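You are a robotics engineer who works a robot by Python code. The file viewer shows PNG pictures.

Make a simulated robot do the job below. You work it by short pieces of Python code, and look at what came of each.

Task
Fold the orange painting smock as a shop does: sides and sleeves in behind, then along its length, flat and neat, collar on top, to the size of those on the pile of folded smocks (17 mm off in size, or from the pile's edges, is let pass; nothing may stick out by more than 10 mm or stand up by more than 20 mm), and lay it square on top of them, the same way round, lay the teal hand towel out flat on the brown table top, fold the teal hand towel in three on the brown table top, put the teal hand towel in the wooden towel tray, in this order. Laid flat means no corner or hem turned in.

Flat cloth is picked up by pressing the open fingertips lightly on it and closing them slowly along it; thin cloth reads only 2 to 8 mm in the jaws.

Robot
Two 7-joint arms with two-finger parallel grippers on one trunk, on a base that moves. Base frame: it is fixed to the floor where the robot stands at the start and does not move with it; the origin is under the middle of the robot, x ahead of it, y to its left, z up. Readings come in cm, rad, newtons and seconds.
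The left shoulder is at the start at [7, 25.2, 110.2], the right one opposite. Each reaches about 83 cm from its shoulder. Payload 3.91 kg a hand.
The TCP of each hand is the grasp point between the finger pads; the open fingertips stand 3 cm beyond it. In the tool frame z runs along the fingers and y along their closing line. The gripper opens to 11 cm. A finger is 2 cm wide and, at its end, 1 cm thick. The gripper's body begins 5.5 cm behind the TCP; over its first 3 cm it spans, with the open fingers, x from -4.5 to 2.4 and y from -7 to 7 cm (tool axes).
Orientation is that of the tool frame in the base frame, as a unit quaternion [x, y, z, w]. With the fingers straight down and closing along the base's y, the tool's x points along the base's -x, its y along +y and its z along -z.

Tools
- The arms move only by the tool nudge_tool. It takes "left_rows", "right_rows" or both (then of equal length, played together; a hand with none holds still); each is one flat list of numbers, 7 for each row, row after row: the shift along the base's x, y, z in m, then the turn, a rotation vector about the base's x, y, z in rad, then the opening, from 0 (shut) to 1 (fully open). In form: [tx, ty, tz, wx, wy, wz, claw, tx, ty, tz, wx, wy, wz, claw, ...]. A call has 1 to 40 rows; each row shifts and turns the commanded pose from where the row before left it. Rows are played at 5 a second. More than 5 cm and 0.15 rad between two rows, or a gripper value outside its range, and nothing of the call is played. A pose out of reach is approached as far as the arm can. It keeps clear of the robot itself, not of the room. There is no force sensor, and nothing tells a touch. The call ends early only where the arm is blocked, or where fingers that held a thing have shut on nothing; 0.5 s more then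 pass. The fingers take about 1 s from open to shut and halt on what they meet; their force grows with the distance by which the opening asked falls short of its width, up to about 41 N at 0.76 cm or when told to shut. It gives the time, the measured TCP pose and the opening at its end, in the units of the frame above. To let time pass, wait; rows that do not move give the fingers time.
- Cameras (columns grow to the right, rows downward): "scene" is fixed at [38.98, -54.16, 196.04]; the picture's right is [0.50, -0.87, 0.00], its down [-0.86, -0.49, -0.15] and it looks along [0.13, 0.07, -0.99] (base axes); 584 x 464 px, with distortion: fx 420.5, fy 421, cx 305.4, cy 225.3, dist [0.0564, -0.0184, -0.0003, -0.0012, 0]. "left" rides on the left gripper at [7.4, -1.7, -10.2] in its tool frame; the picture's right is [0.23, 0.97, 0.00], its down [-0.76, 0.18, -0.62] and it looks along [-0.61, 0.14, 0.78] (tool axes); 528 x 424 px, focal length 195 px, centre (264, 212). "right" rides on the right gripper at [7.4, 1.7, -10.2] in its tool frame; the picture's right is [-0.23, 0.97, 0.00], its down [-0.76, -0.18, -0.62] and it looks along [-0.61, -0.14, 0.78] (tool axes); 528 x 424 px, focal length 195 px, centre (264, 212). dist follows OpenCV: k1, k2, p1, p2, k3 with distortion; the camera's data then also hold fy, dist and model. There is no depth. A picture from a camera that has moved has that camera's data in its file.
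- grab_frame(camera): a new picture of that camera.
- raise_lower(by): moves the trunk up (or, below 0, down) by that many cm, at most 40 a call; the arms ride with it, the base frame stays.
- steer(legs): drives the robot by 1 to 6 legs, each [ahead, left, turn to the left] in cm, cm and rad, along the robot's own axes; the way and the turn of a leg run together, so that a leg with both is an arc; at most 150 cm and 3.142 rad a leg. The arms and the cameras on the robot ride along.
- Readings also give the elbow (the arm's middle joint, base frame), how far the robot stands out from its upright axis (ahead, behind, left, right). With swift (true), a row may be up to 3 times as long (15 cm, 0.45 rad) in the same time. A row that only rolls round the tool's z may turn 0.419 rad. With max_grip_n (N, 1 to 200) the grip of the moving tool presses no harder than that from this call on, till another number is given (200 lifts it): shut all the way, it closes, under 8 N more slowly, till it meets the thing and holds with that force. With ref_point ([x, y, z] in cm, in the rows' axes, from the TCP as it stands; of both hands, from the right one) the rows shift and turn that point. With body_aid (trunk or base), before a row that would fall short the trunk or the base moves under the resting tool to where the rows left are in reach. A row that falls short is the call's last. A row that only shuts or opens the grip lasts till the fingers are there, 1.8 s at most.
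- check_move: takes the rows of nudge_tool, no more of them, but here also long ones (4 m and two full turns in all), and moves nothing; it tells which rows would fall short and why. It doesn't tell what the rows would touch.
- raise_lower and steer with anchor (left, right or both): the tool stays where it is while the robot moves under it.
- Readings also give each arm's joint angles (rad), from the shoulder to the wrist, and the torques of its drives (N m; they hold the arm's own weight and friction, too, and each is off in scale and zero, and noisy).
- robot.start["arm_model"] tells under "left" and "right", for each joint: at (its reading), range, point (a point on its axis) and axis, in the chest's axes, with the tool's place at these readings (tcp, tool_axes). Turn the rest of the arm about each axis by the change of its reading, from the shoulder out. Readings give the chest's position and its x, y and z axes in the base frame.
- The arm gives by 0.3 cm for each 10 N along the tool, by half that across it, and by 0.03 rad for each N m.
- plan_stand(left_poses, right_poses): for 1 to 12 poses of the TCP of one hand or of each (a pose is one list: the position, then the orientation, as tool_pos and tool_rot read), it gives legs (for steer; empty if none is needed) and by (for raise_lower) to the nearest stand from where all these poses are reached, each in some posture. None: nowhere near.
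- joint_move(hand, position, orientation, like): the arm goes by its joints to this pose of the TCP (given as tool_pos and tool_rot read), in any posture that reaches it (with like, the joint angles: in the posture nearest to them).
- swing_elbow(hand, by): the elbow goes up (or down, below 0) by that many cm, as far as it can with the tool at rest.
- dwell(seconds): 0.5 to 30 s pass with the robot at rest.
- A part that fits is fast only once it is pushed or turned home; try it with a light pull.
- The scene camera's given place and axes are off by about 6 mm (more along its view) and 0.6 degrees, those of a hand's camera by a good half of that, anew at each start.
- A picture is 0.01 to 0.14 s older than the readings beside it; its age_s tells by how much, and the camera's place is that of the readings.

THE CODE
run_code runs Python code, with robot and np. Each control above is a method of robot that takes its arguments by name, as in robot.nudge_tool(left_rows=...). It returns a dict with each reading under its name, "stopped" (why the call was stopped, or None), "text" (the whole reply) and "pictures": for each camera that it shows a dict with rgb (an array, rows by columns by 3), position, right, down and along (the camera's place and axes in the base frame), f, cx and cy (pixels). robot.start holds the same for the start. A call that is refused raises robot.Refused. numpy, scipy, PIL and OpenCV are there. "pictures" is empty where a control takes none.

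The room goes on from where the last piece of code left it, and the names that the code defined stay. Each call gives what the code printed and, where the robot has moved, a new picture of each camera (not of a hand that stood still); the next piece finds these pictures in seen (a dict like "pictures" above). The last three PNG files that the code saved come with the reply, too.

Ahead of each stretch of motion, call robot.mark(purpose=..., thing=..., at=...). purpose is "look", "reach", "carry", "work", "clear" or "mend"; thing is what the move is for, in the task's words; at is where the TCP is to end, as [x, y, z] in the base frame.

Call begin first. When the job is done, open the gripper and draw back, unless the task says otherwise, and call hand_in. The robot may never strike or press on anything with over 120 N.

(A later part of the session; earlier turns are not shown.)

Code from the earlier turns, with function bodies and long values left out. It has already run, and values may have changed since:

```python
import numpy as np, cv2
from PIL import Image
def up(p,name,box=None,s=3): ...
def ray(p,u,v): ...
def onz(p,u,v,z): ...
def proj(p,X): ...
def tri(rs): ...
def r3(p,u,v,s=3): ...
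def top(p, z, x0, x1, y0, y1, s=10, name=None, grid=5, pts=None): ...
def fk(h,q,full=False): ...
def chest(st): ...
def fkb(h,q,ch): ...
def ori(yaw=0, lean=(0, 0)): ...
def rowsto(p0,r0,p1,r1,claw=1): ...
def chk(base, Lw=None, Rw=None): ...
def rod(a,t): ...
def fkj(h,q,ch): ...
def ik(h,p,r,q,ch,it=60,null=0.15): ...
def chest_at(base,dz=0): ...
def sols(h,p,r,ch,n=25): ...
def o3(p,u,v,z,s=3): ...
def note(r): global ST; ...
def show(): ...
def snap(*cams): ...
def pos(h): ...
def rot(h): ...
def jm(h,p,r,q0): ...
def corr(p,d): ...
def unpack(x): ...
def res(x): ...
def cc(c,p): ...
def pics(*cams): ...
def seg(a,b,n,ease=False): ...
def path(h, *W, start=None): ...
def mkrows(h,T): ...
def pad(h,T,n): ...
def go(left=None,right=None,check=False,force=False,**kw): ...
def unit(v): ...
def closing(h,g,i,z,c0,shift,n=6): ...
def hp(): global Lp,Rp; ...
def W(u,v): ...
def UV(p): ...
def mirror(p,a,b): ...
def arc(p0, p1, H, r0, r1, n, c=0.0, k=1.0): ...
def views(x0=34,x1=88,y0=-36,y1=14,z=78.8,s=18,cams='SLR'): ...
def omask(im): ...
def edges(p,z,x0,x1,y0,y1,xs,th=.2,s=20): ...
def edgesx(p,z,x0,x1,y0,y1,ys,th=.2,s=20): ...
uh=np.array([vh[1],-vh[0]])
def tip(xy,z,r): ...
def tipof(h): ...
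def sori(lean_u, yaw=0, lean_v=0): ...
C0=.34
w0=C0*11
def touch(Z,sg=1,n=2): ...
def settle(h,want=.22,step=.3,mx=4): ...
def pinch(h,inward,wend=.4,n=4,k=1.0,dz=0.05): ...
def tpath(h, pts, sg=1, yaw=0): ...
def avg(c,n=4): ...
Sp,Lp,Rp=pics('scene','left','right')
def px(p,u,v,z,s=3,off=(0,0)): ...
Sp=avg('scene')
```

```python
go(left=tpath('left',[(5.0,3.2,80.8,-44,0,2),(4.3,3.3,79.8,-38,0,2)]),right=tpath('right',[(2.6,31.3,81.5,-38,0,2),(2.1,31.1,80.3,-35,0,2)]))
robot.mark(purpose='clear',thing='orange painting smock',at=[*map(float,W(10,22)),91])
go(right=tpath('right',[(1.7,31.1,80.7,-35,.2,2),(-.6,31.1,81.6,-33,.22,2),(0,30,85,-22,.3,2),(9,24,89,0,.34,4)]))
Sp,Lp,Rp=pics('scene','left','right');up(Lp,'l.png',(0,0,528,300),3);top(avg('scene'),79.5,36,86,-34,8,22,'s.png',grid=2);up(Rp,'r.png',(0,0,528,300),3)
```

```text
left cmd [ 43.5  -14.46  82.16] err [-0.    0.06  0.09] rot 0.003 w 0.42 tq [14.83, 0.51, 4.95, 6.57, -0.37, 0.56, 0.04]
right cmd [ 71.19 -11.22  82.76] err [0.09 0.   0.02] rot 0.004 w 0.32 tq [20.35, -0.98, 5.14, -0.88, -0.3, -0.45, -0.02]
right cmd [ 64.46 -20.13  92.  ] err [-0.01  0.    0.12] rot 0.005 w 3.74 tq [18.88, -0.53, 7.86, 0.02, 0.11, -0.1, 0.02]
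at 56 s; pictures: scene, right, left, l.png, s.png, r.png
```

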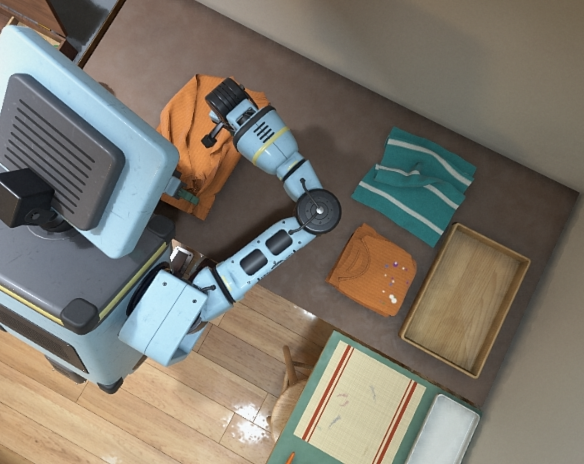

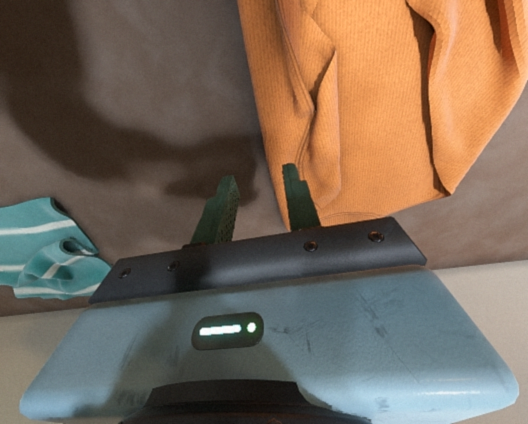

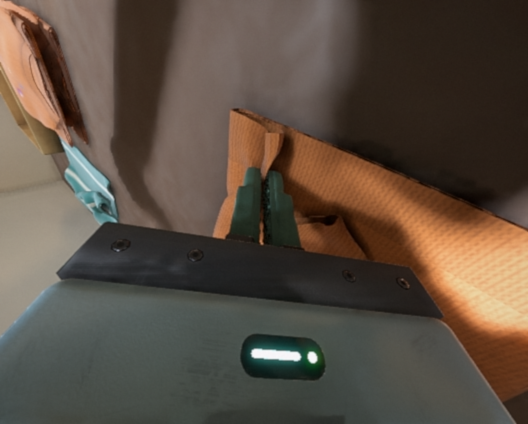

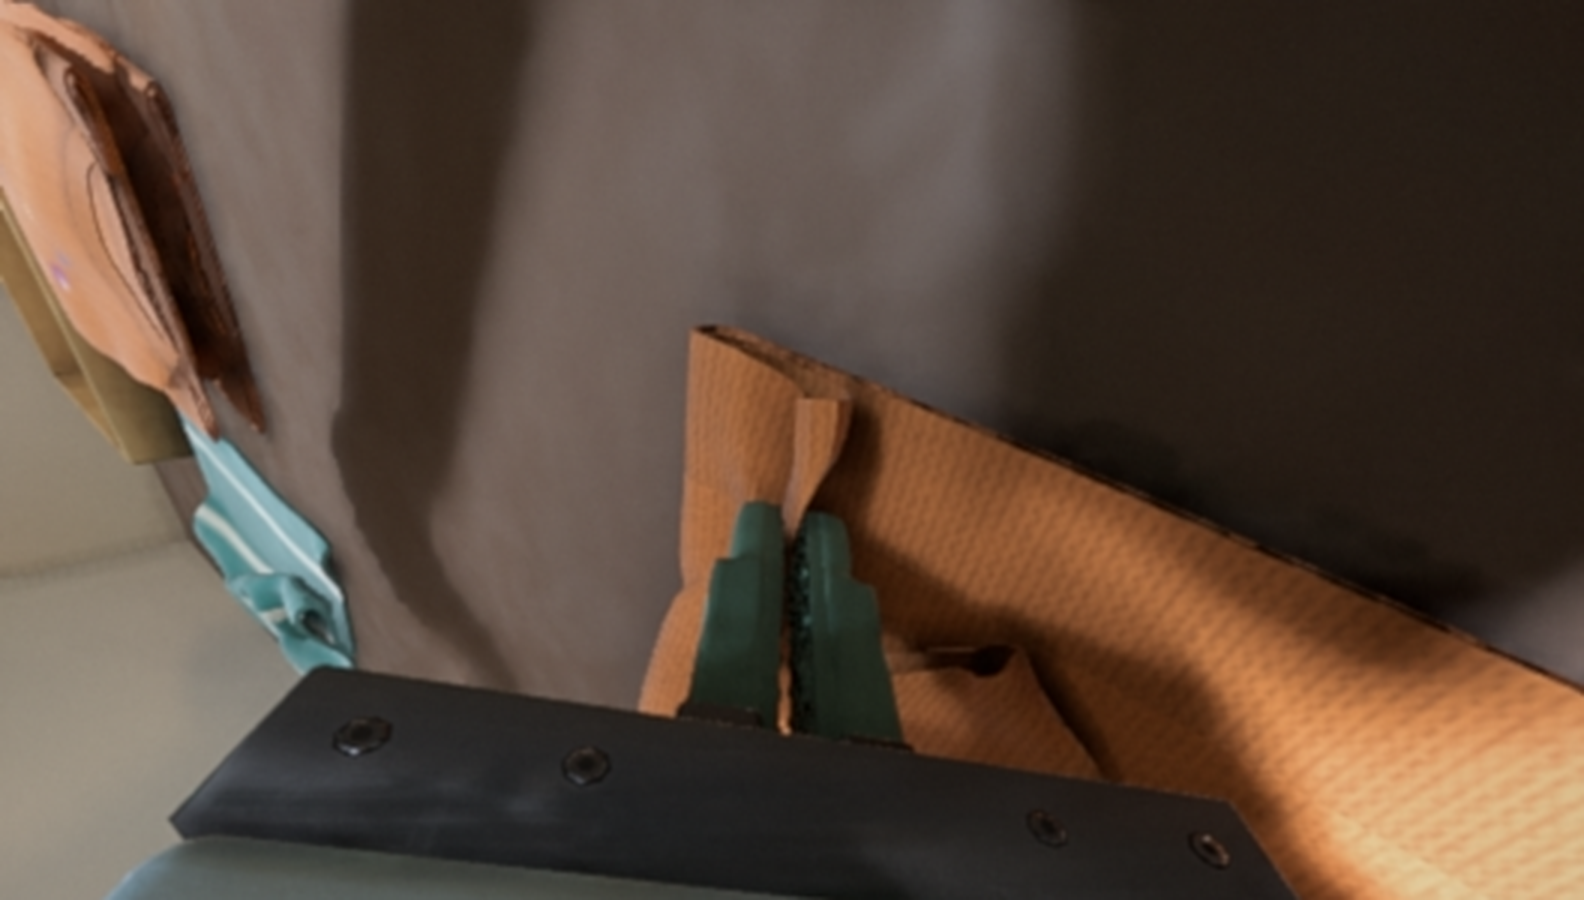

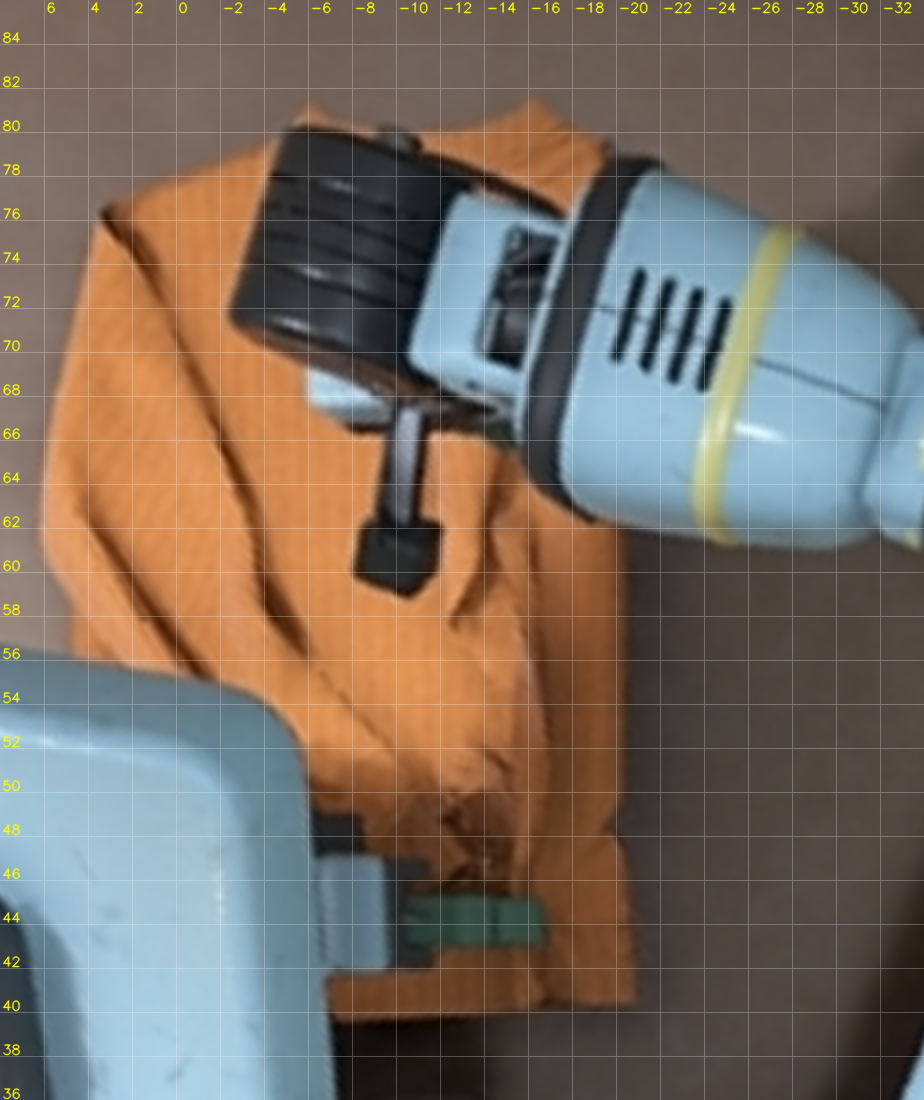

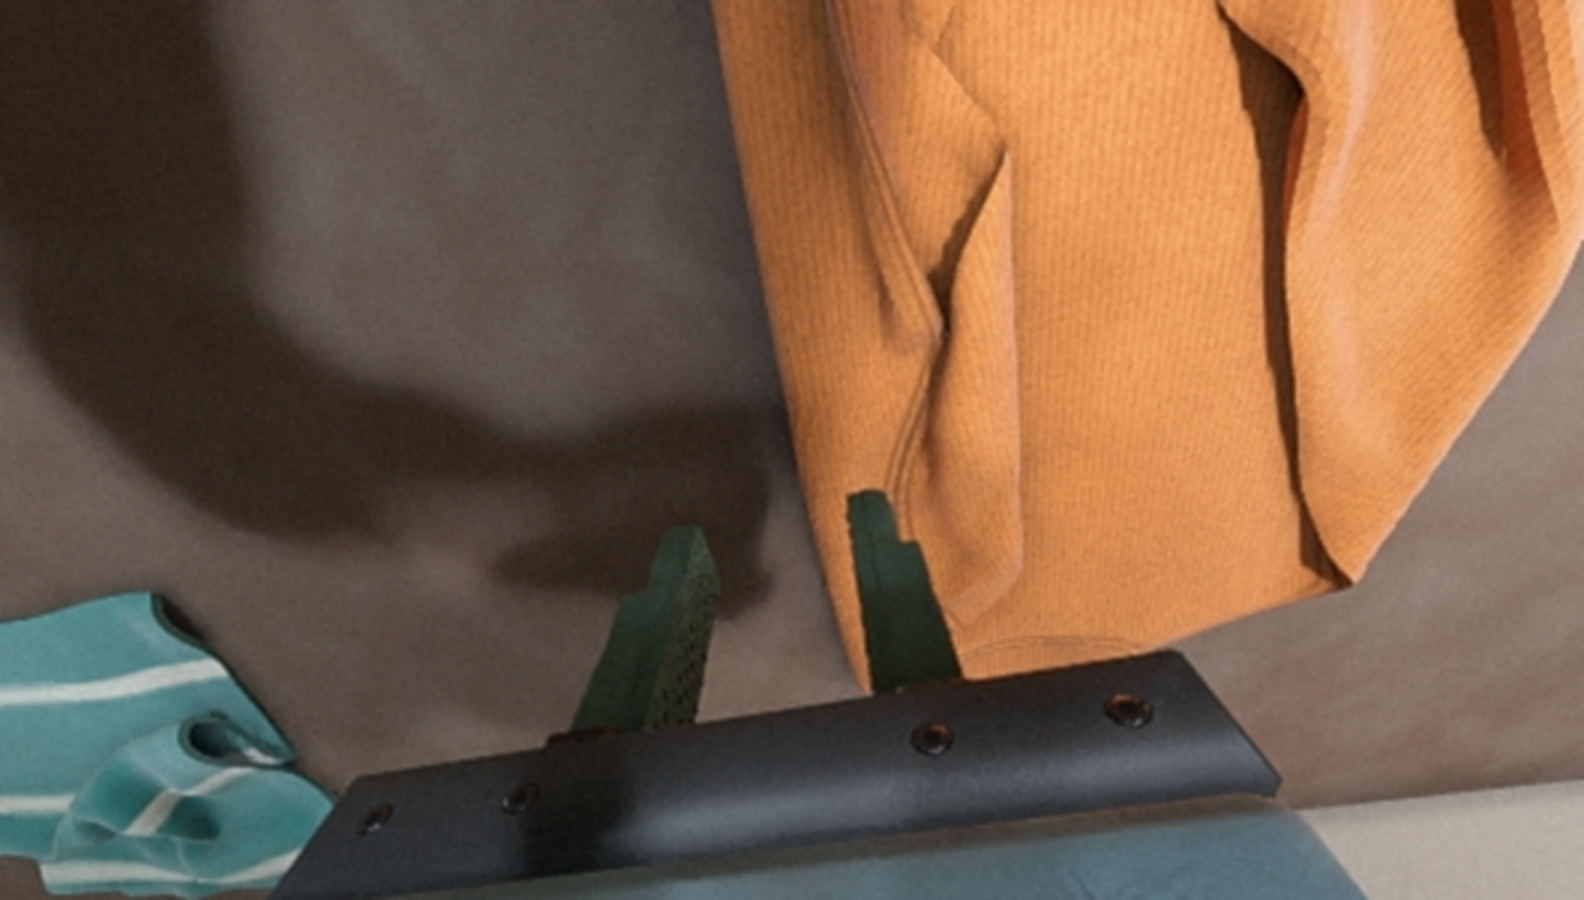

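```python
Sp=avg('scene',6);Rp=avg('right',4)
def enh(name):
    im=np.array(Image.open(name));lab=cv2.cvtColor(im,cv2.COLOR_RGB2LAB);lab[...,0]=cv2.createCLAHE(3,(4,4)).apply(lab[...,0]);Image.fromarray(cv2.cvtColor(lab,cv2.COLOR_LAB2RGB)).save(name)
top(Sp,80,38,82,-24,8,26,'s.png',grid=2);enh('s.png');top(Rp,80,38,82,-24,8,26,'r.png',grid=2);up(Rp,'r2.png',(220,0,420,240),6)
```

```text
at 56 s; pictures: s.png, r.png, r2.png
```

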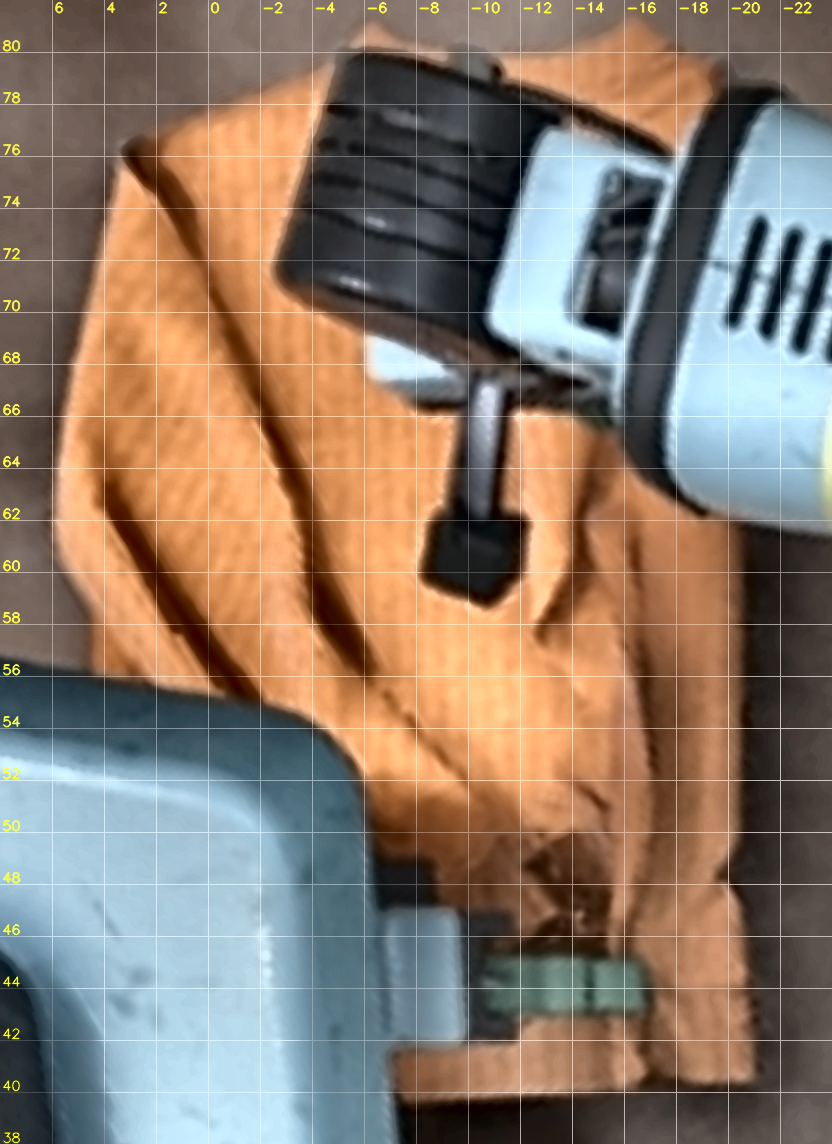

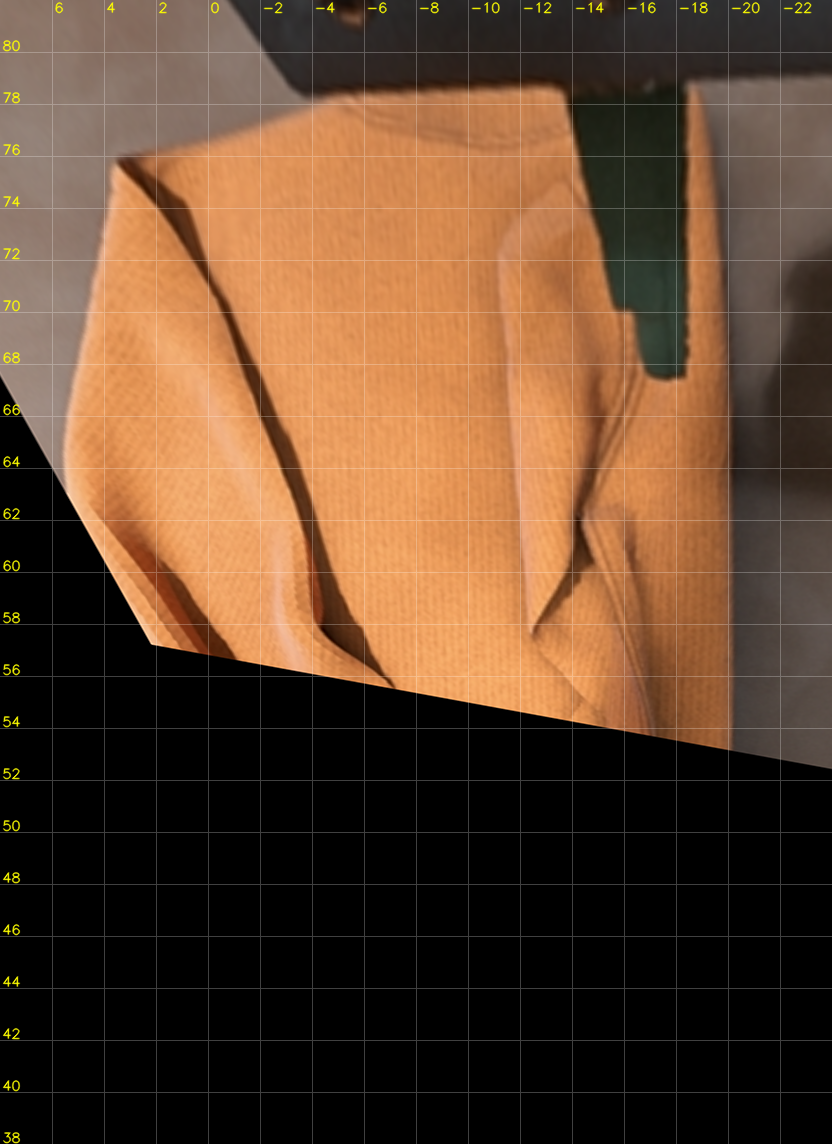

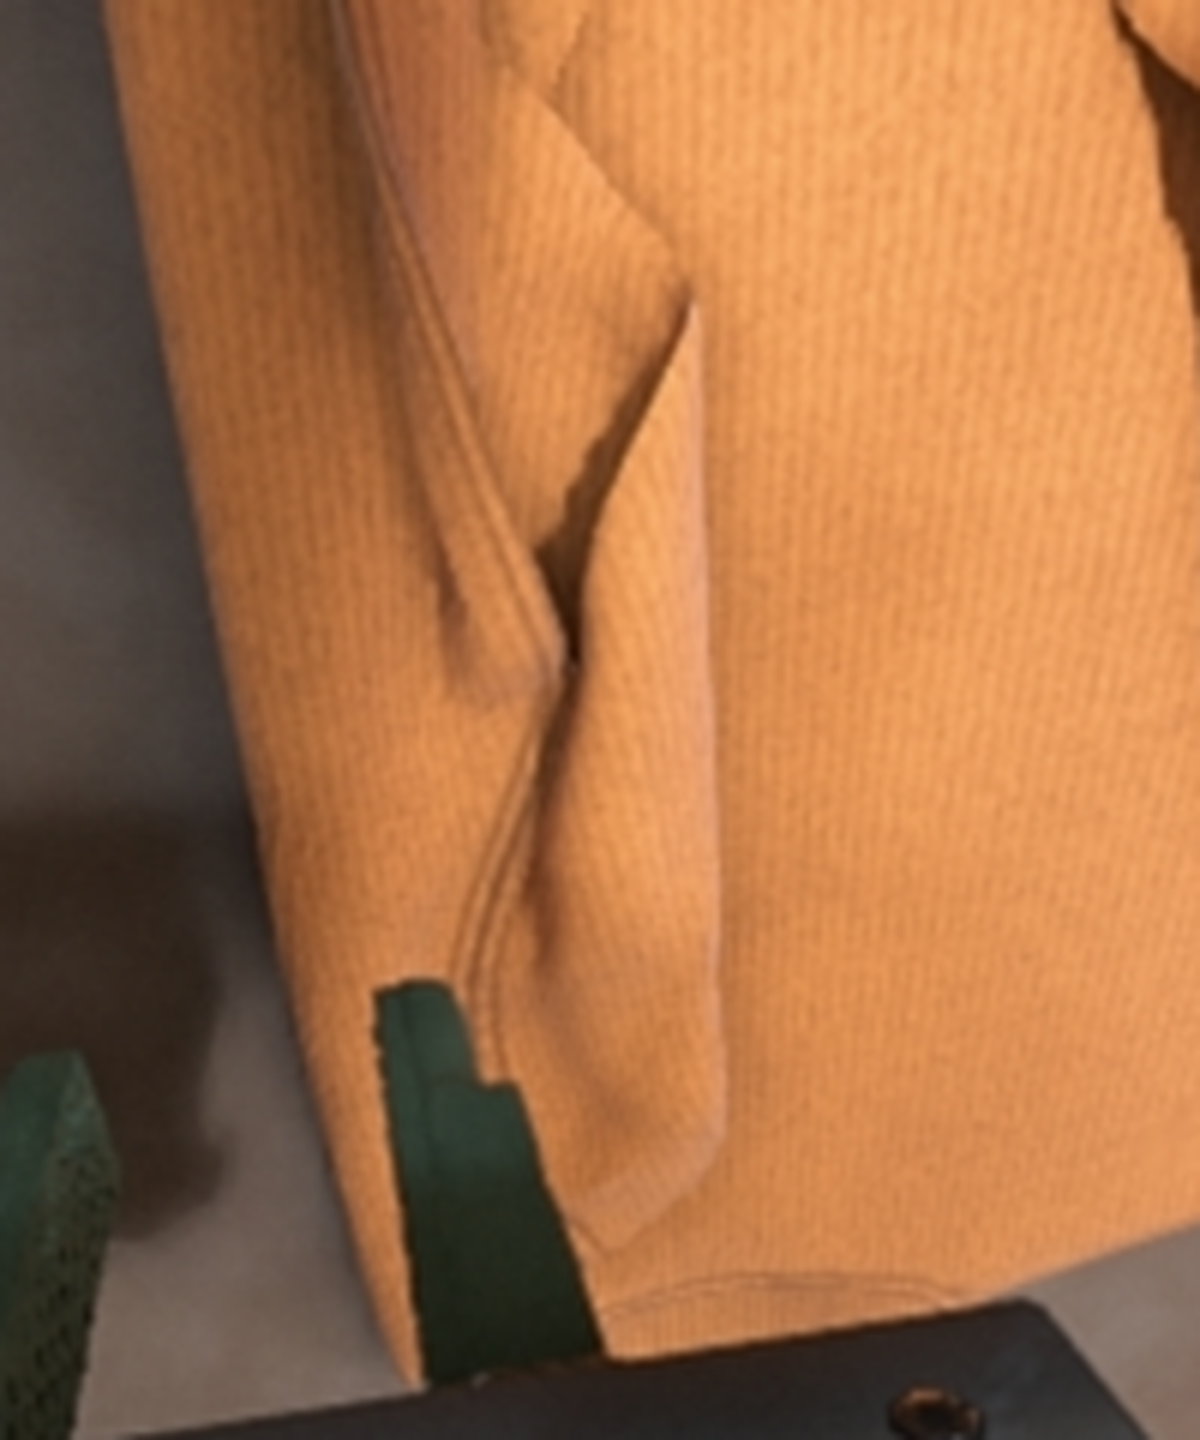

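```python
robot.mark(purpose='clear',thing='orange painting smock',at=[*map(float,W(-10,14)),93])
go(left=tpath('left',[(3.8,3.3,80.1,-35,.2,2),(1.5,3.3,79.6,-15,.2,3),(.2,3.3,79.5,-4,.2,2),(-1,3.5,84,-3,.3,2),(-9,12,90,0,.34,4)]))
Sp=avg('scene',4);Lp,Rp=pics('left','right')
top(Sp,80,38,82,-24,8,26,'s.png',grid=2);enh('s.png');top(Lp,80,38,82,-24,8,26,'l2.png',grid=2);up(Lp,'l.png',(0,0,528,300),3)
```

```text
left cmd [51.71 -2.65 93.  ] err [0.03 0.02 0.09] rot 0.006 w 3.85 tq [18.82, 0.65, 5.42, 1.31, -0.14, -0.07, 0.05]
at 60 s; pictures: scene, left, s.png, l2.png, l.png
```

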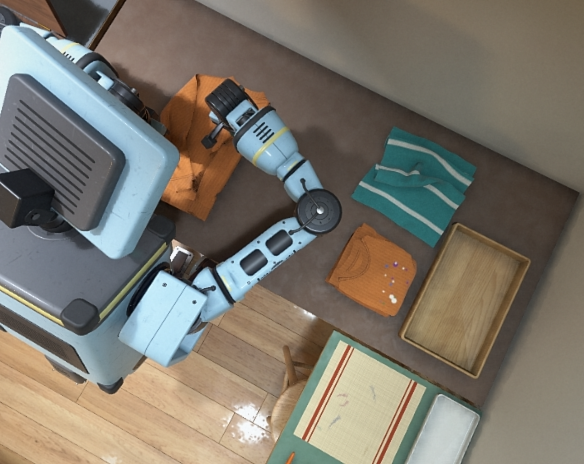

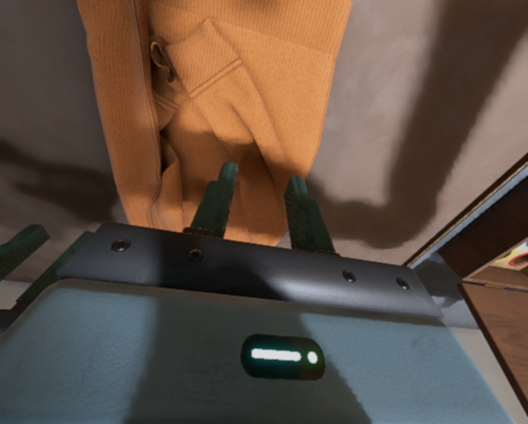

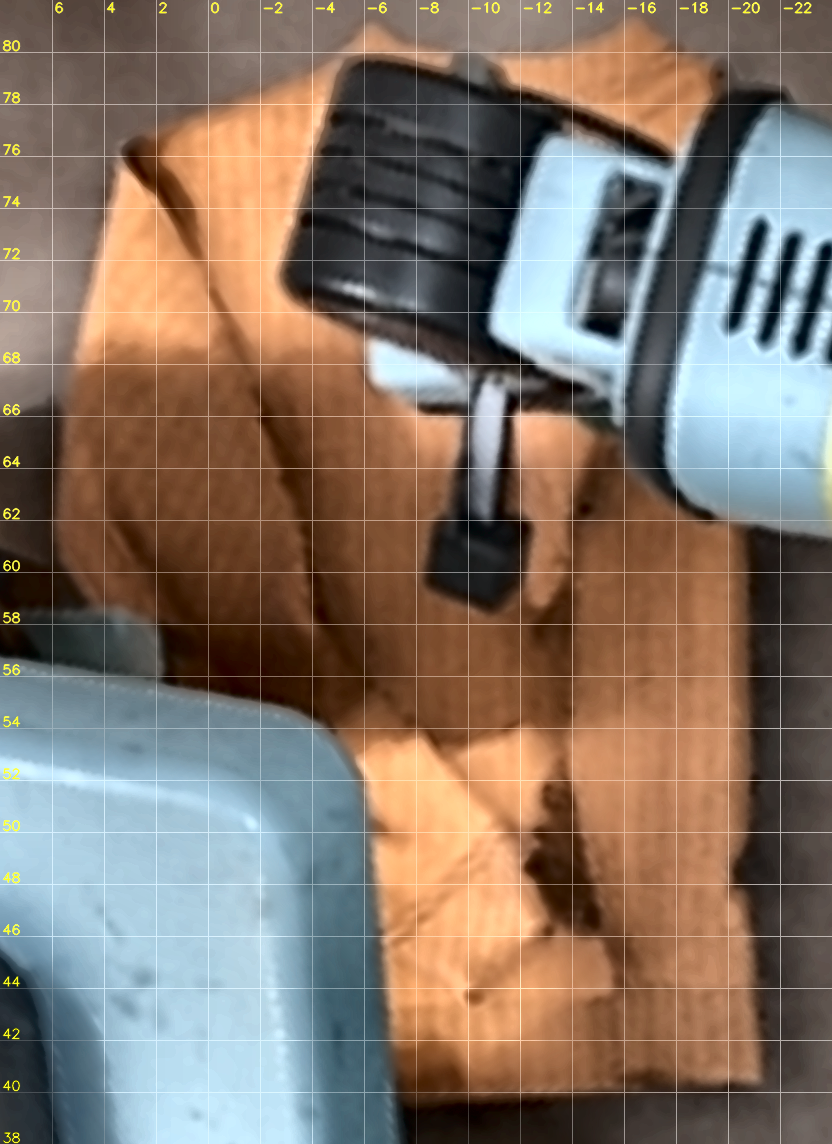

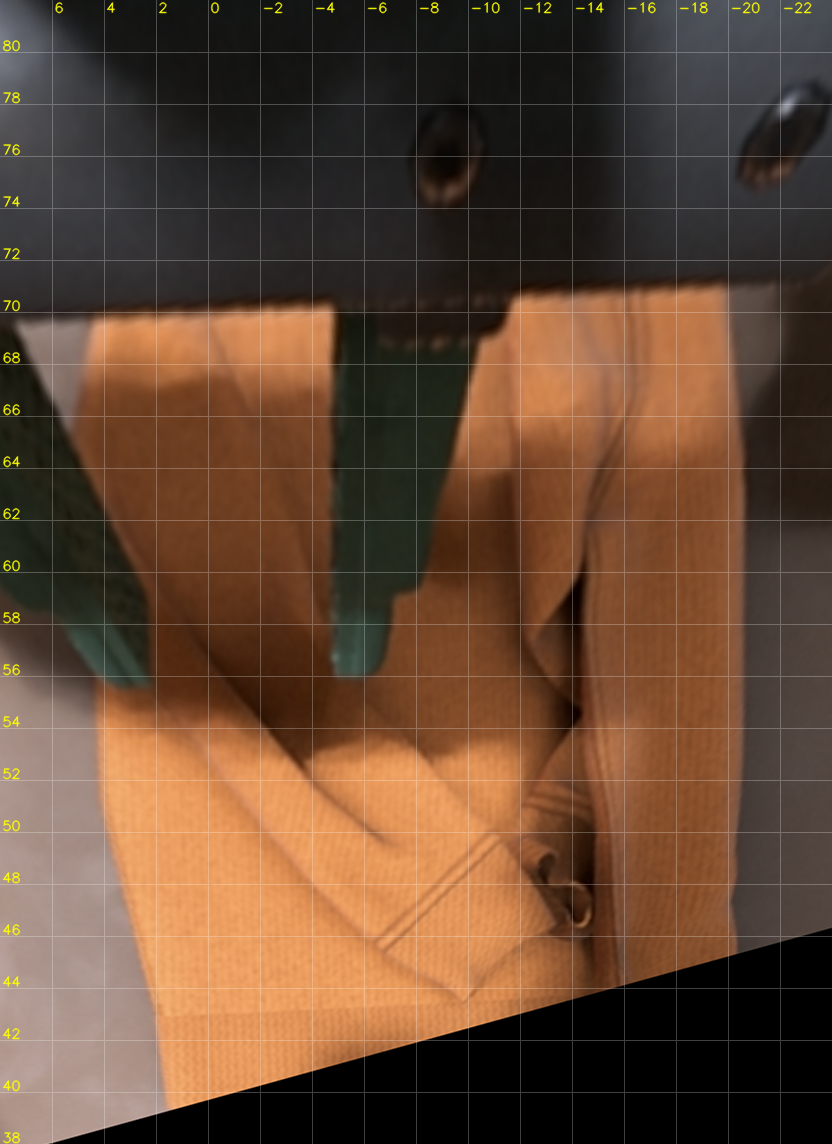

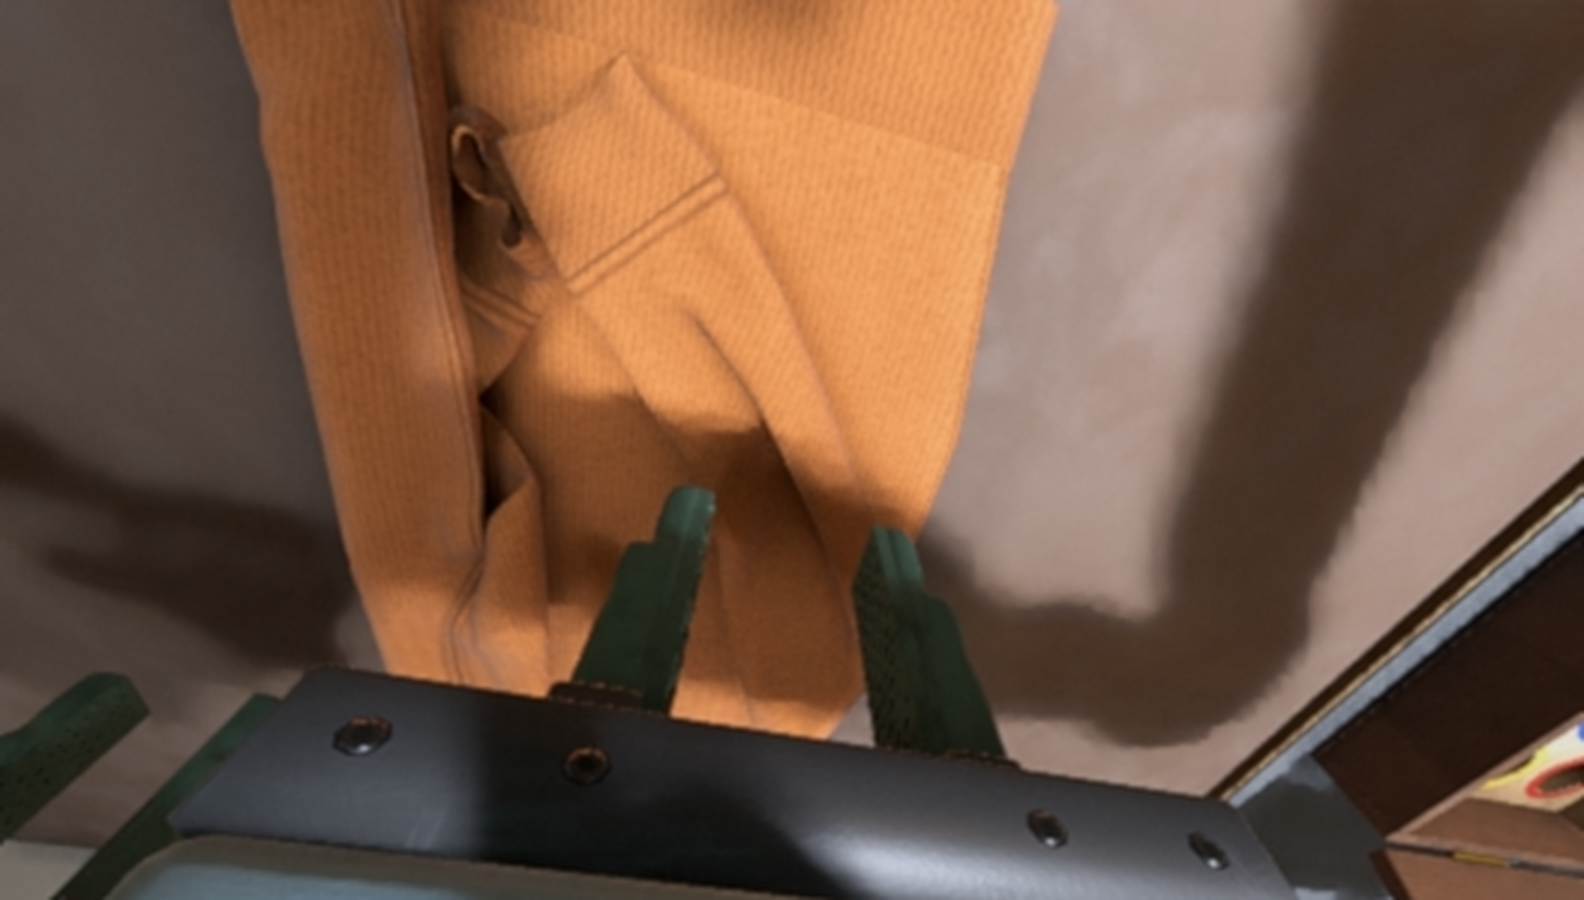

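```python
edges(Lp,78.3,34,88,-36,14,[43,45.5,48]);edges(Sp,79.2,34,88,-36,14,[62,66,68.5,71,75]);edges(Lp,79.2,34,88,-36,14,[68.5,70])
G={'right':dict(u=12.9,v=5.5,l=3),'left':dict(u=13.7,v=28.5,l=5)}
g=G['left'];a=tpath('left',[(14,25,86,3,C0,5),(g['u']+w0/2,g['v'],82.5,g['l'],C0,3),(g['u']+w0/2,g['v'],80.6,g['l'],C0,3)],-1)
g=G['right'];b=tpath('right',[(-4,11,88,0,C0,4),(g['u']+w0/2,g['v'],83,g['l'],C0,4),(g['u']+w0/2,g['v'],79.6,g['l'],C0,3)],-1)
robot.mark(purpose='reach',thing='orange painting smock',at=[float(x) for x in a[-1][0]])
go(left=a,right=b);hp()
edges(Rp,78.3,34,88,-36,14,[41,43,44.5]);edges(Lp,79.2,34,88,-36,14,[62,64,66,68])
```

```text
x 43 [  2.5 -12.9]
x 45.5 [  3.15 -21.45]
x 48 [  3.8 -21.3]
x 62 [ 12.15  11.75   6.65  -8.65 -11.6  -19.85]
x 66 [  6.1   -9.2  -11.25 -11.45 -11.85 -14.1 ]
x 68.5 [ 5.35 -5.65]
x 71 [ 4.75 -3.45]
x 75 [ 3.85 -3.5 ]
x 68.5 [  8.3    8.1    5.    -5.   -10.05 -20.75 -22.85 -32.95 -33.   -33.15 -33.4  -33.45]
x 70 [ 12.95  12.9   10.     8.7    8.5    8.     4.6   -5.35  -7.05 -20.55 -23.45 -29.35 -29.5  -29.55]
Traceback (most recent call last):
  File "code34", line 7, in <module>
    go(left=a,right=b);hp()
    ~~^^^^^^^^^^^^^^^^
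  File "code13", line 32, in go
    v=np.array(v).reshape(-1,7);assert np.linalg.norm(v[:,:3],axis=1).max()<=.05+1e-9 and np.linalg.norm(v[:,3:6],axis=1).max()<=.15+1e-9,(k,np.linalg.norm(v[:,:3],axis=1).max(),np.linalg.norm(v[:,3:6],axis=1).max())
                                       ^^^^^^^^^^^^^^^^^^^^^^^^^^^^^^^^^^^^^^^^^^^^^^^^^^^^^^^^^^^^^^^^^^^^^^^^^^^^^^^^^^^^^^^^^^^^^^^^^^
AssertionError: ('right_rows', np.float64(0.05083982528504352), np.float64(0.013089969389957476))
at 60 s; pictures: none, as the robot has not moved
```

```python
G={'right':dict(u=12.8,v=5.5,l=3),'left':dict(u=13.7,v=28.5,l=5)}
g=G['left'];a=tpath('left',[(14,25,86,3,C0,5),(g['u']+w0/2,g['v'],82.5,g['l'],C0,3),(g['u']+w0/2,g['v'],80.6,g['l'],C0,4)],-1)
g=G['right'];b=tpath('right',[(-4,11,88,0,C0,5),(g['u']+w0/2,g['v'],83,g['l'],C0,4),(g['u']+w0/2,g['v'],79.6,g['l'],C0,3)],-1)
robot.mark(purpose='reach',thing='orange painting smock',at=[float(x) for x in a[-1][0]])
go(left=a,right=b);hp()
edges(Rp,78.3,34,88,-36,14,[41,43,44.5]);edges(Lp,79.2,34,88,-36,14,[62,64,66,68])
```

```text
Traceback (most recent call last):
  File "code35", line 6, in <module>
    go(left=a,right=b);hp()
    ~~^^^^^^^^^^^^^^^^
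  File "code13", line 32, in go
    v=np.array(v).reshape(-1,7);assert np.linalg.norm(v[:,:3],axis=1).max()<=.05+1e-9 and np.linalg.norm(v[:,3:6],axis=1).max()<=.15+1e-9,(k,np.linalg.norm(v[:,:3],axis=1).max(),np.linalg.norm(v[:,3:6],axis=1).max())
                                       ^^^^^^^^^^^^^^^^^^^^^^^^^^^^^^^^^^^^^^^^^^^^^^^^^^^^^^^^^^^^^^^^^^^^^^^^^^^^^^^^^^^^^^^^^^^^^^^^^^
AssertionError: ('right_rows', np.float64(0.0506072296505795), np.float64(0.013089969389957476))
at 60 s; pictures: none, as the robot has not moved
```

```python
g=G['right'];b=tpath('right',[(4,11,88,0,C0,5),(g['u']+w0/2,g['v'],83,g['l'],C0,4),(g['u']+w0/2,g['v'],79.6,g['l'],C0,3)],-1)
go(left=a,right=b);hp()
edges(Rp,78.3,34,88,-36,14,[41,43,44.5]);edges(Lp,79.2,34,88,-36,14,[62,64,66,68])
```

```text
left cmd [67.91  4.86 83.59] err [-0.    0.09  0.07] rot 0.006 w 3.85 tq [22.28, 1.34, 6.55, 3.3, 0.16, 0.05, 0.05]
right cmd [44.97  2.89 82.6 ] err [0.03 0.06 0.04] rot 0.006 w 3.74 tq [13.76, -2.58, 7.99, 1.08, -0.03, 0.06, -0.04]
x 41 [  2.75 -20.15]
x 43 [  3.05 -22.35]
x 44.5 [  3.95   3.9    3.75 -21.9  -23.45 -23.9  -24.25 -24.35]
x 62 [  6.2 -10.5]
x 64 [ 12.85  12.6   12.4    5.95 -13.3 ]
x 66 [ 13.05  12.9    6.05 -14.3 ]
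x 68 [  5.65 -15.35]
at 62 s; pictures: scene, right, left, l.png, r.png
```

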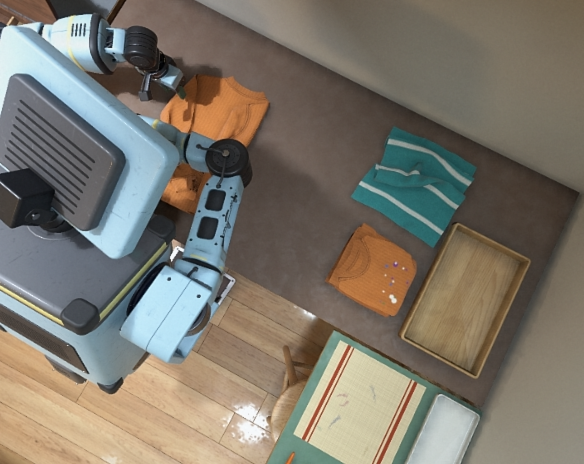

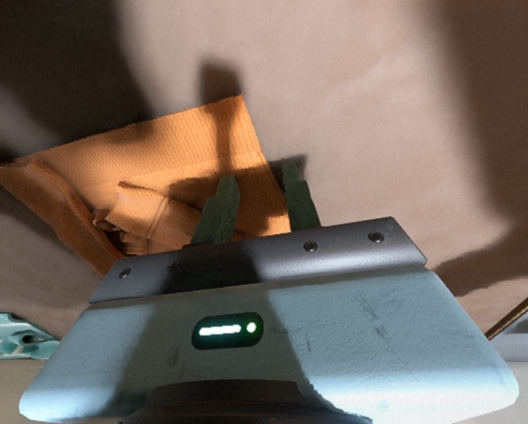

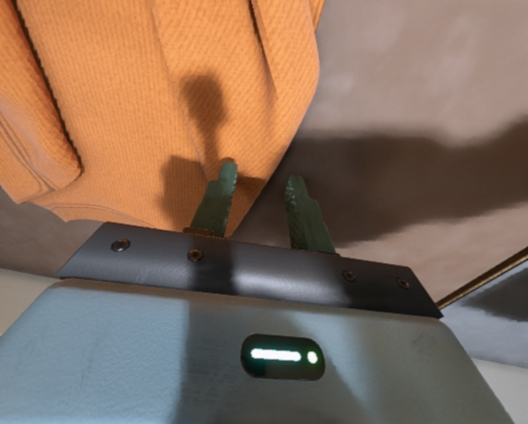

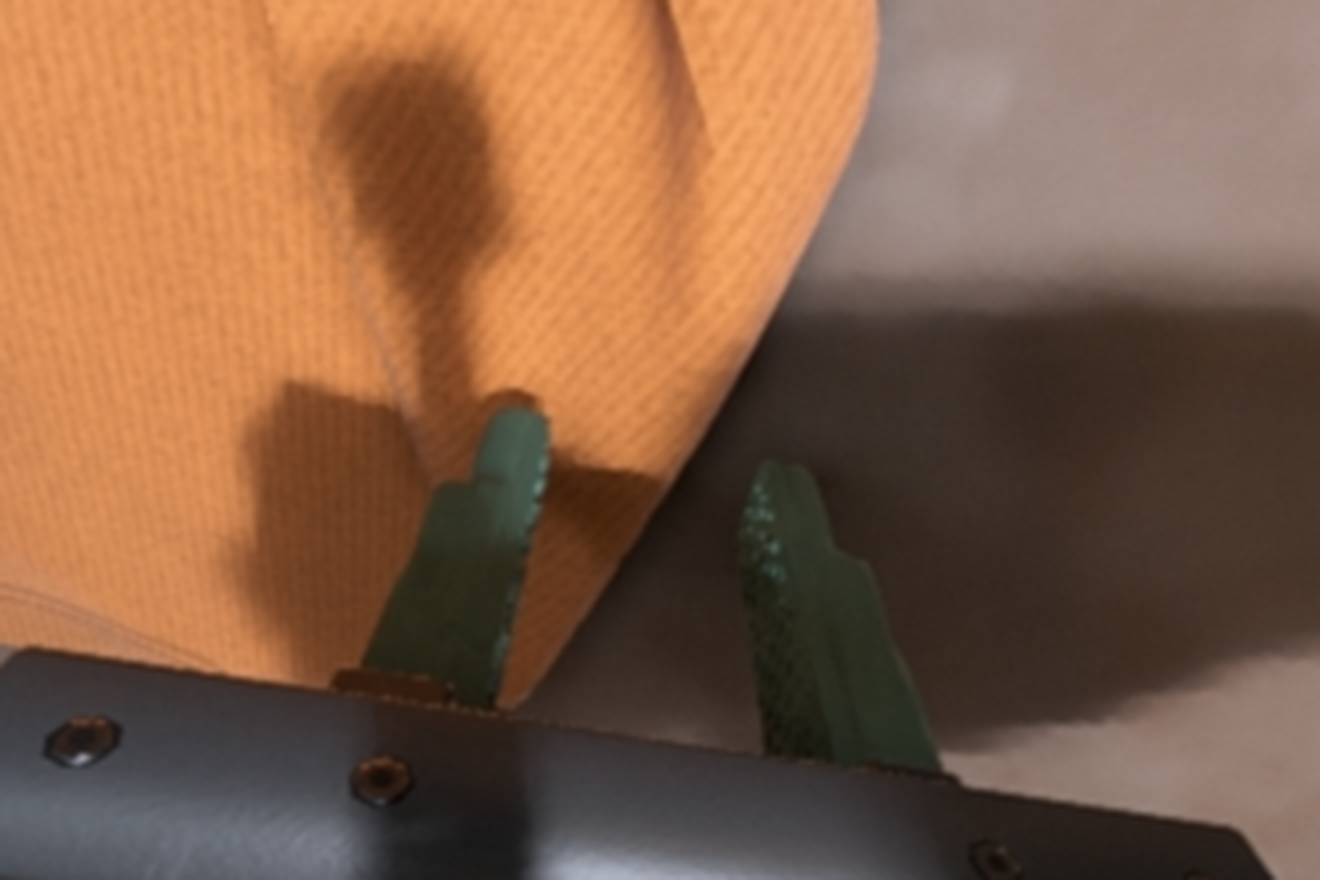

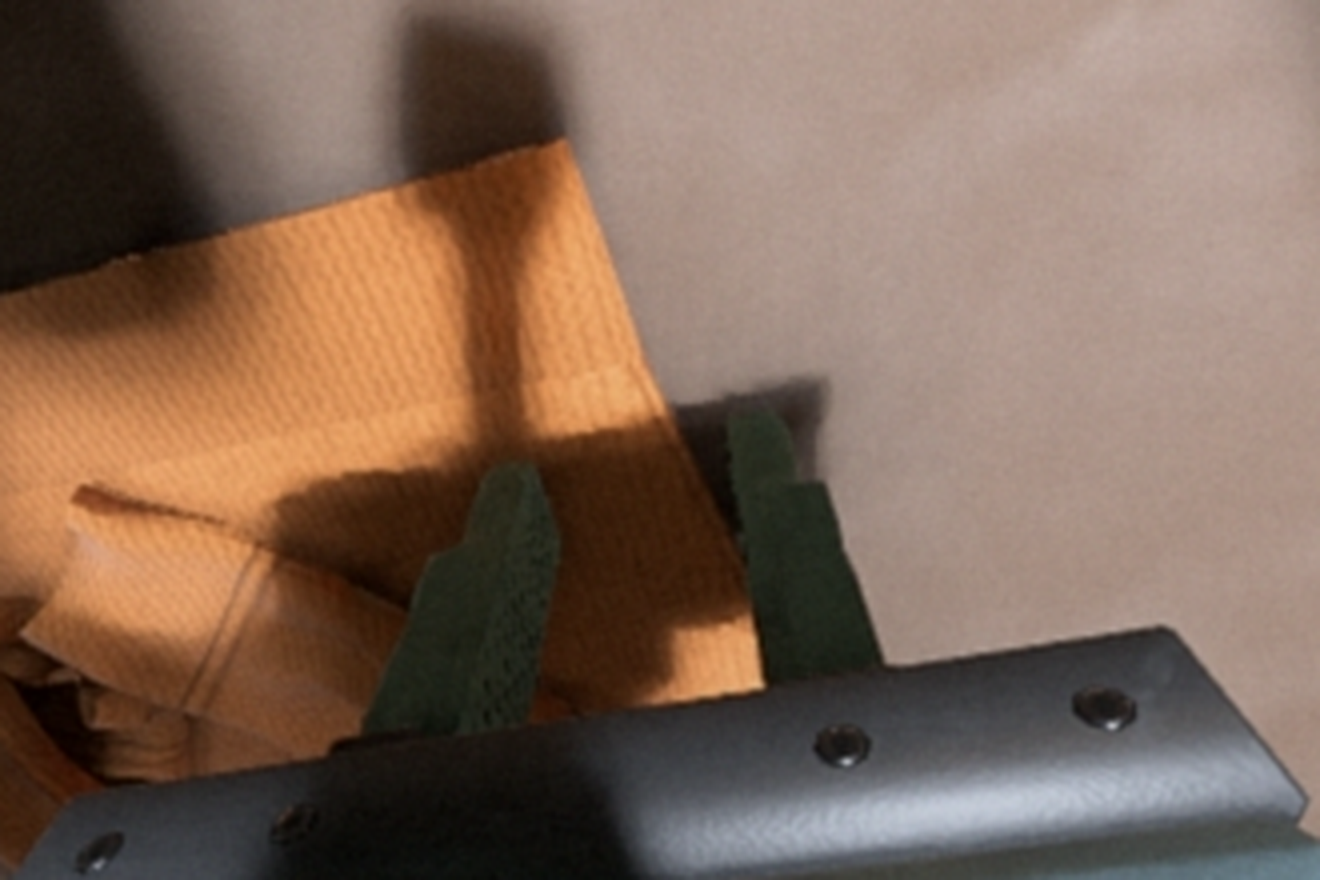

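```python
G['right']['u']=13.15;G['left']['u']=14.1
touch({'left':78.2,'right':78.2},-1,3)
print(settle('left'),settle('right'),tipof('left'),tipof('right'))
```

```text
left cmd [67.89  5.26 81.19] err [-0.02 -0.02  0.12] rot 0.008 w 3.85 tq [21.49, 1.41, 6.94, 3.83, 0.13, 0.09, 0.11]
right cmd [44.96  3.24 81.2 ] err [0.03 0.05 0.34] rot 0.005 w 3.7 tq [12.45, -3.35, 5.79, 0.41, -0.01, 0.36, -0.03]
left cmd [67.89  5.26 80.89] err [0.02 0.02 0.28] rot 0.006 w 3.87 tq [17.97, 0.77, 5.47, 3.39, -0.04, 0.17, 0.1]
0.2814159057247565 0.35411139573626826 [67.93  5.02 78.18] [44.99  3.15 78.55]
at 64 s; pictures: scene, right, left
```

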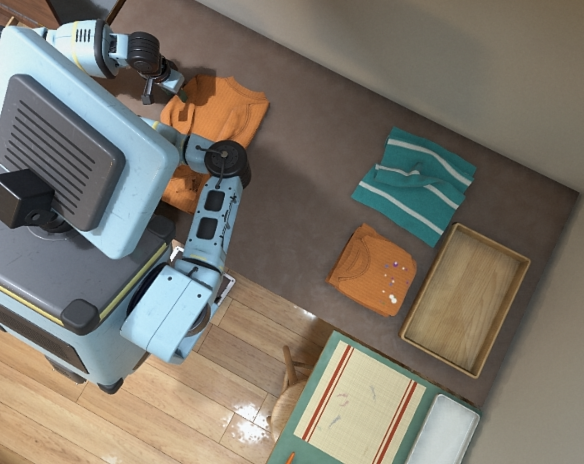

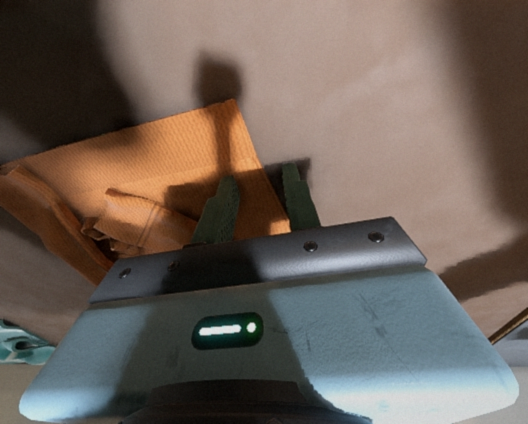

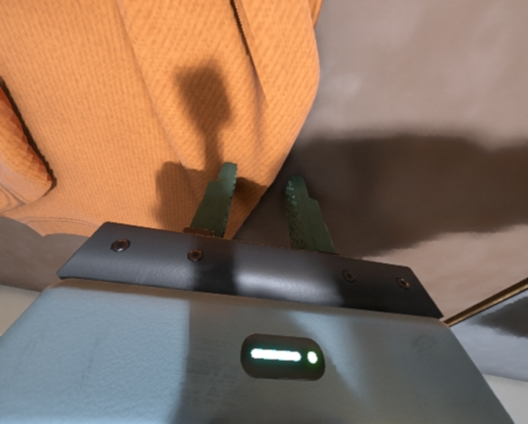

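```python
robot.mark(purpose='work',thing='orange painting smock',at=[*map(float,W(-3.5,28.5)),82.7])
go(left=pinch('left',uh,.6,k=.92),right=pinch('right',uh,.4,k=.92))
hp();print(UV(tipof('left')),UV(tipof('right')))
```

```text
left cmd [67.95  3.83 81.06] err [-0.01  0.14  0.24] rot 0.005 w 0.51 tq [19.82, 0.51, 5.71, 2.67, 0.14, 0.16, 0.12]
right cmd [45.02  1.71 81.33] err [-0.03  0.17  0.27] rot 0.008 w 0.39 tq [13.02, -1.9, 5.8, 1.65, 0.13, -0.19, 0.08]
[-14.68  28.5 ] [-13.67   5.47]
at 65 s; pictures: scene, right, left, l.png, r.png
```

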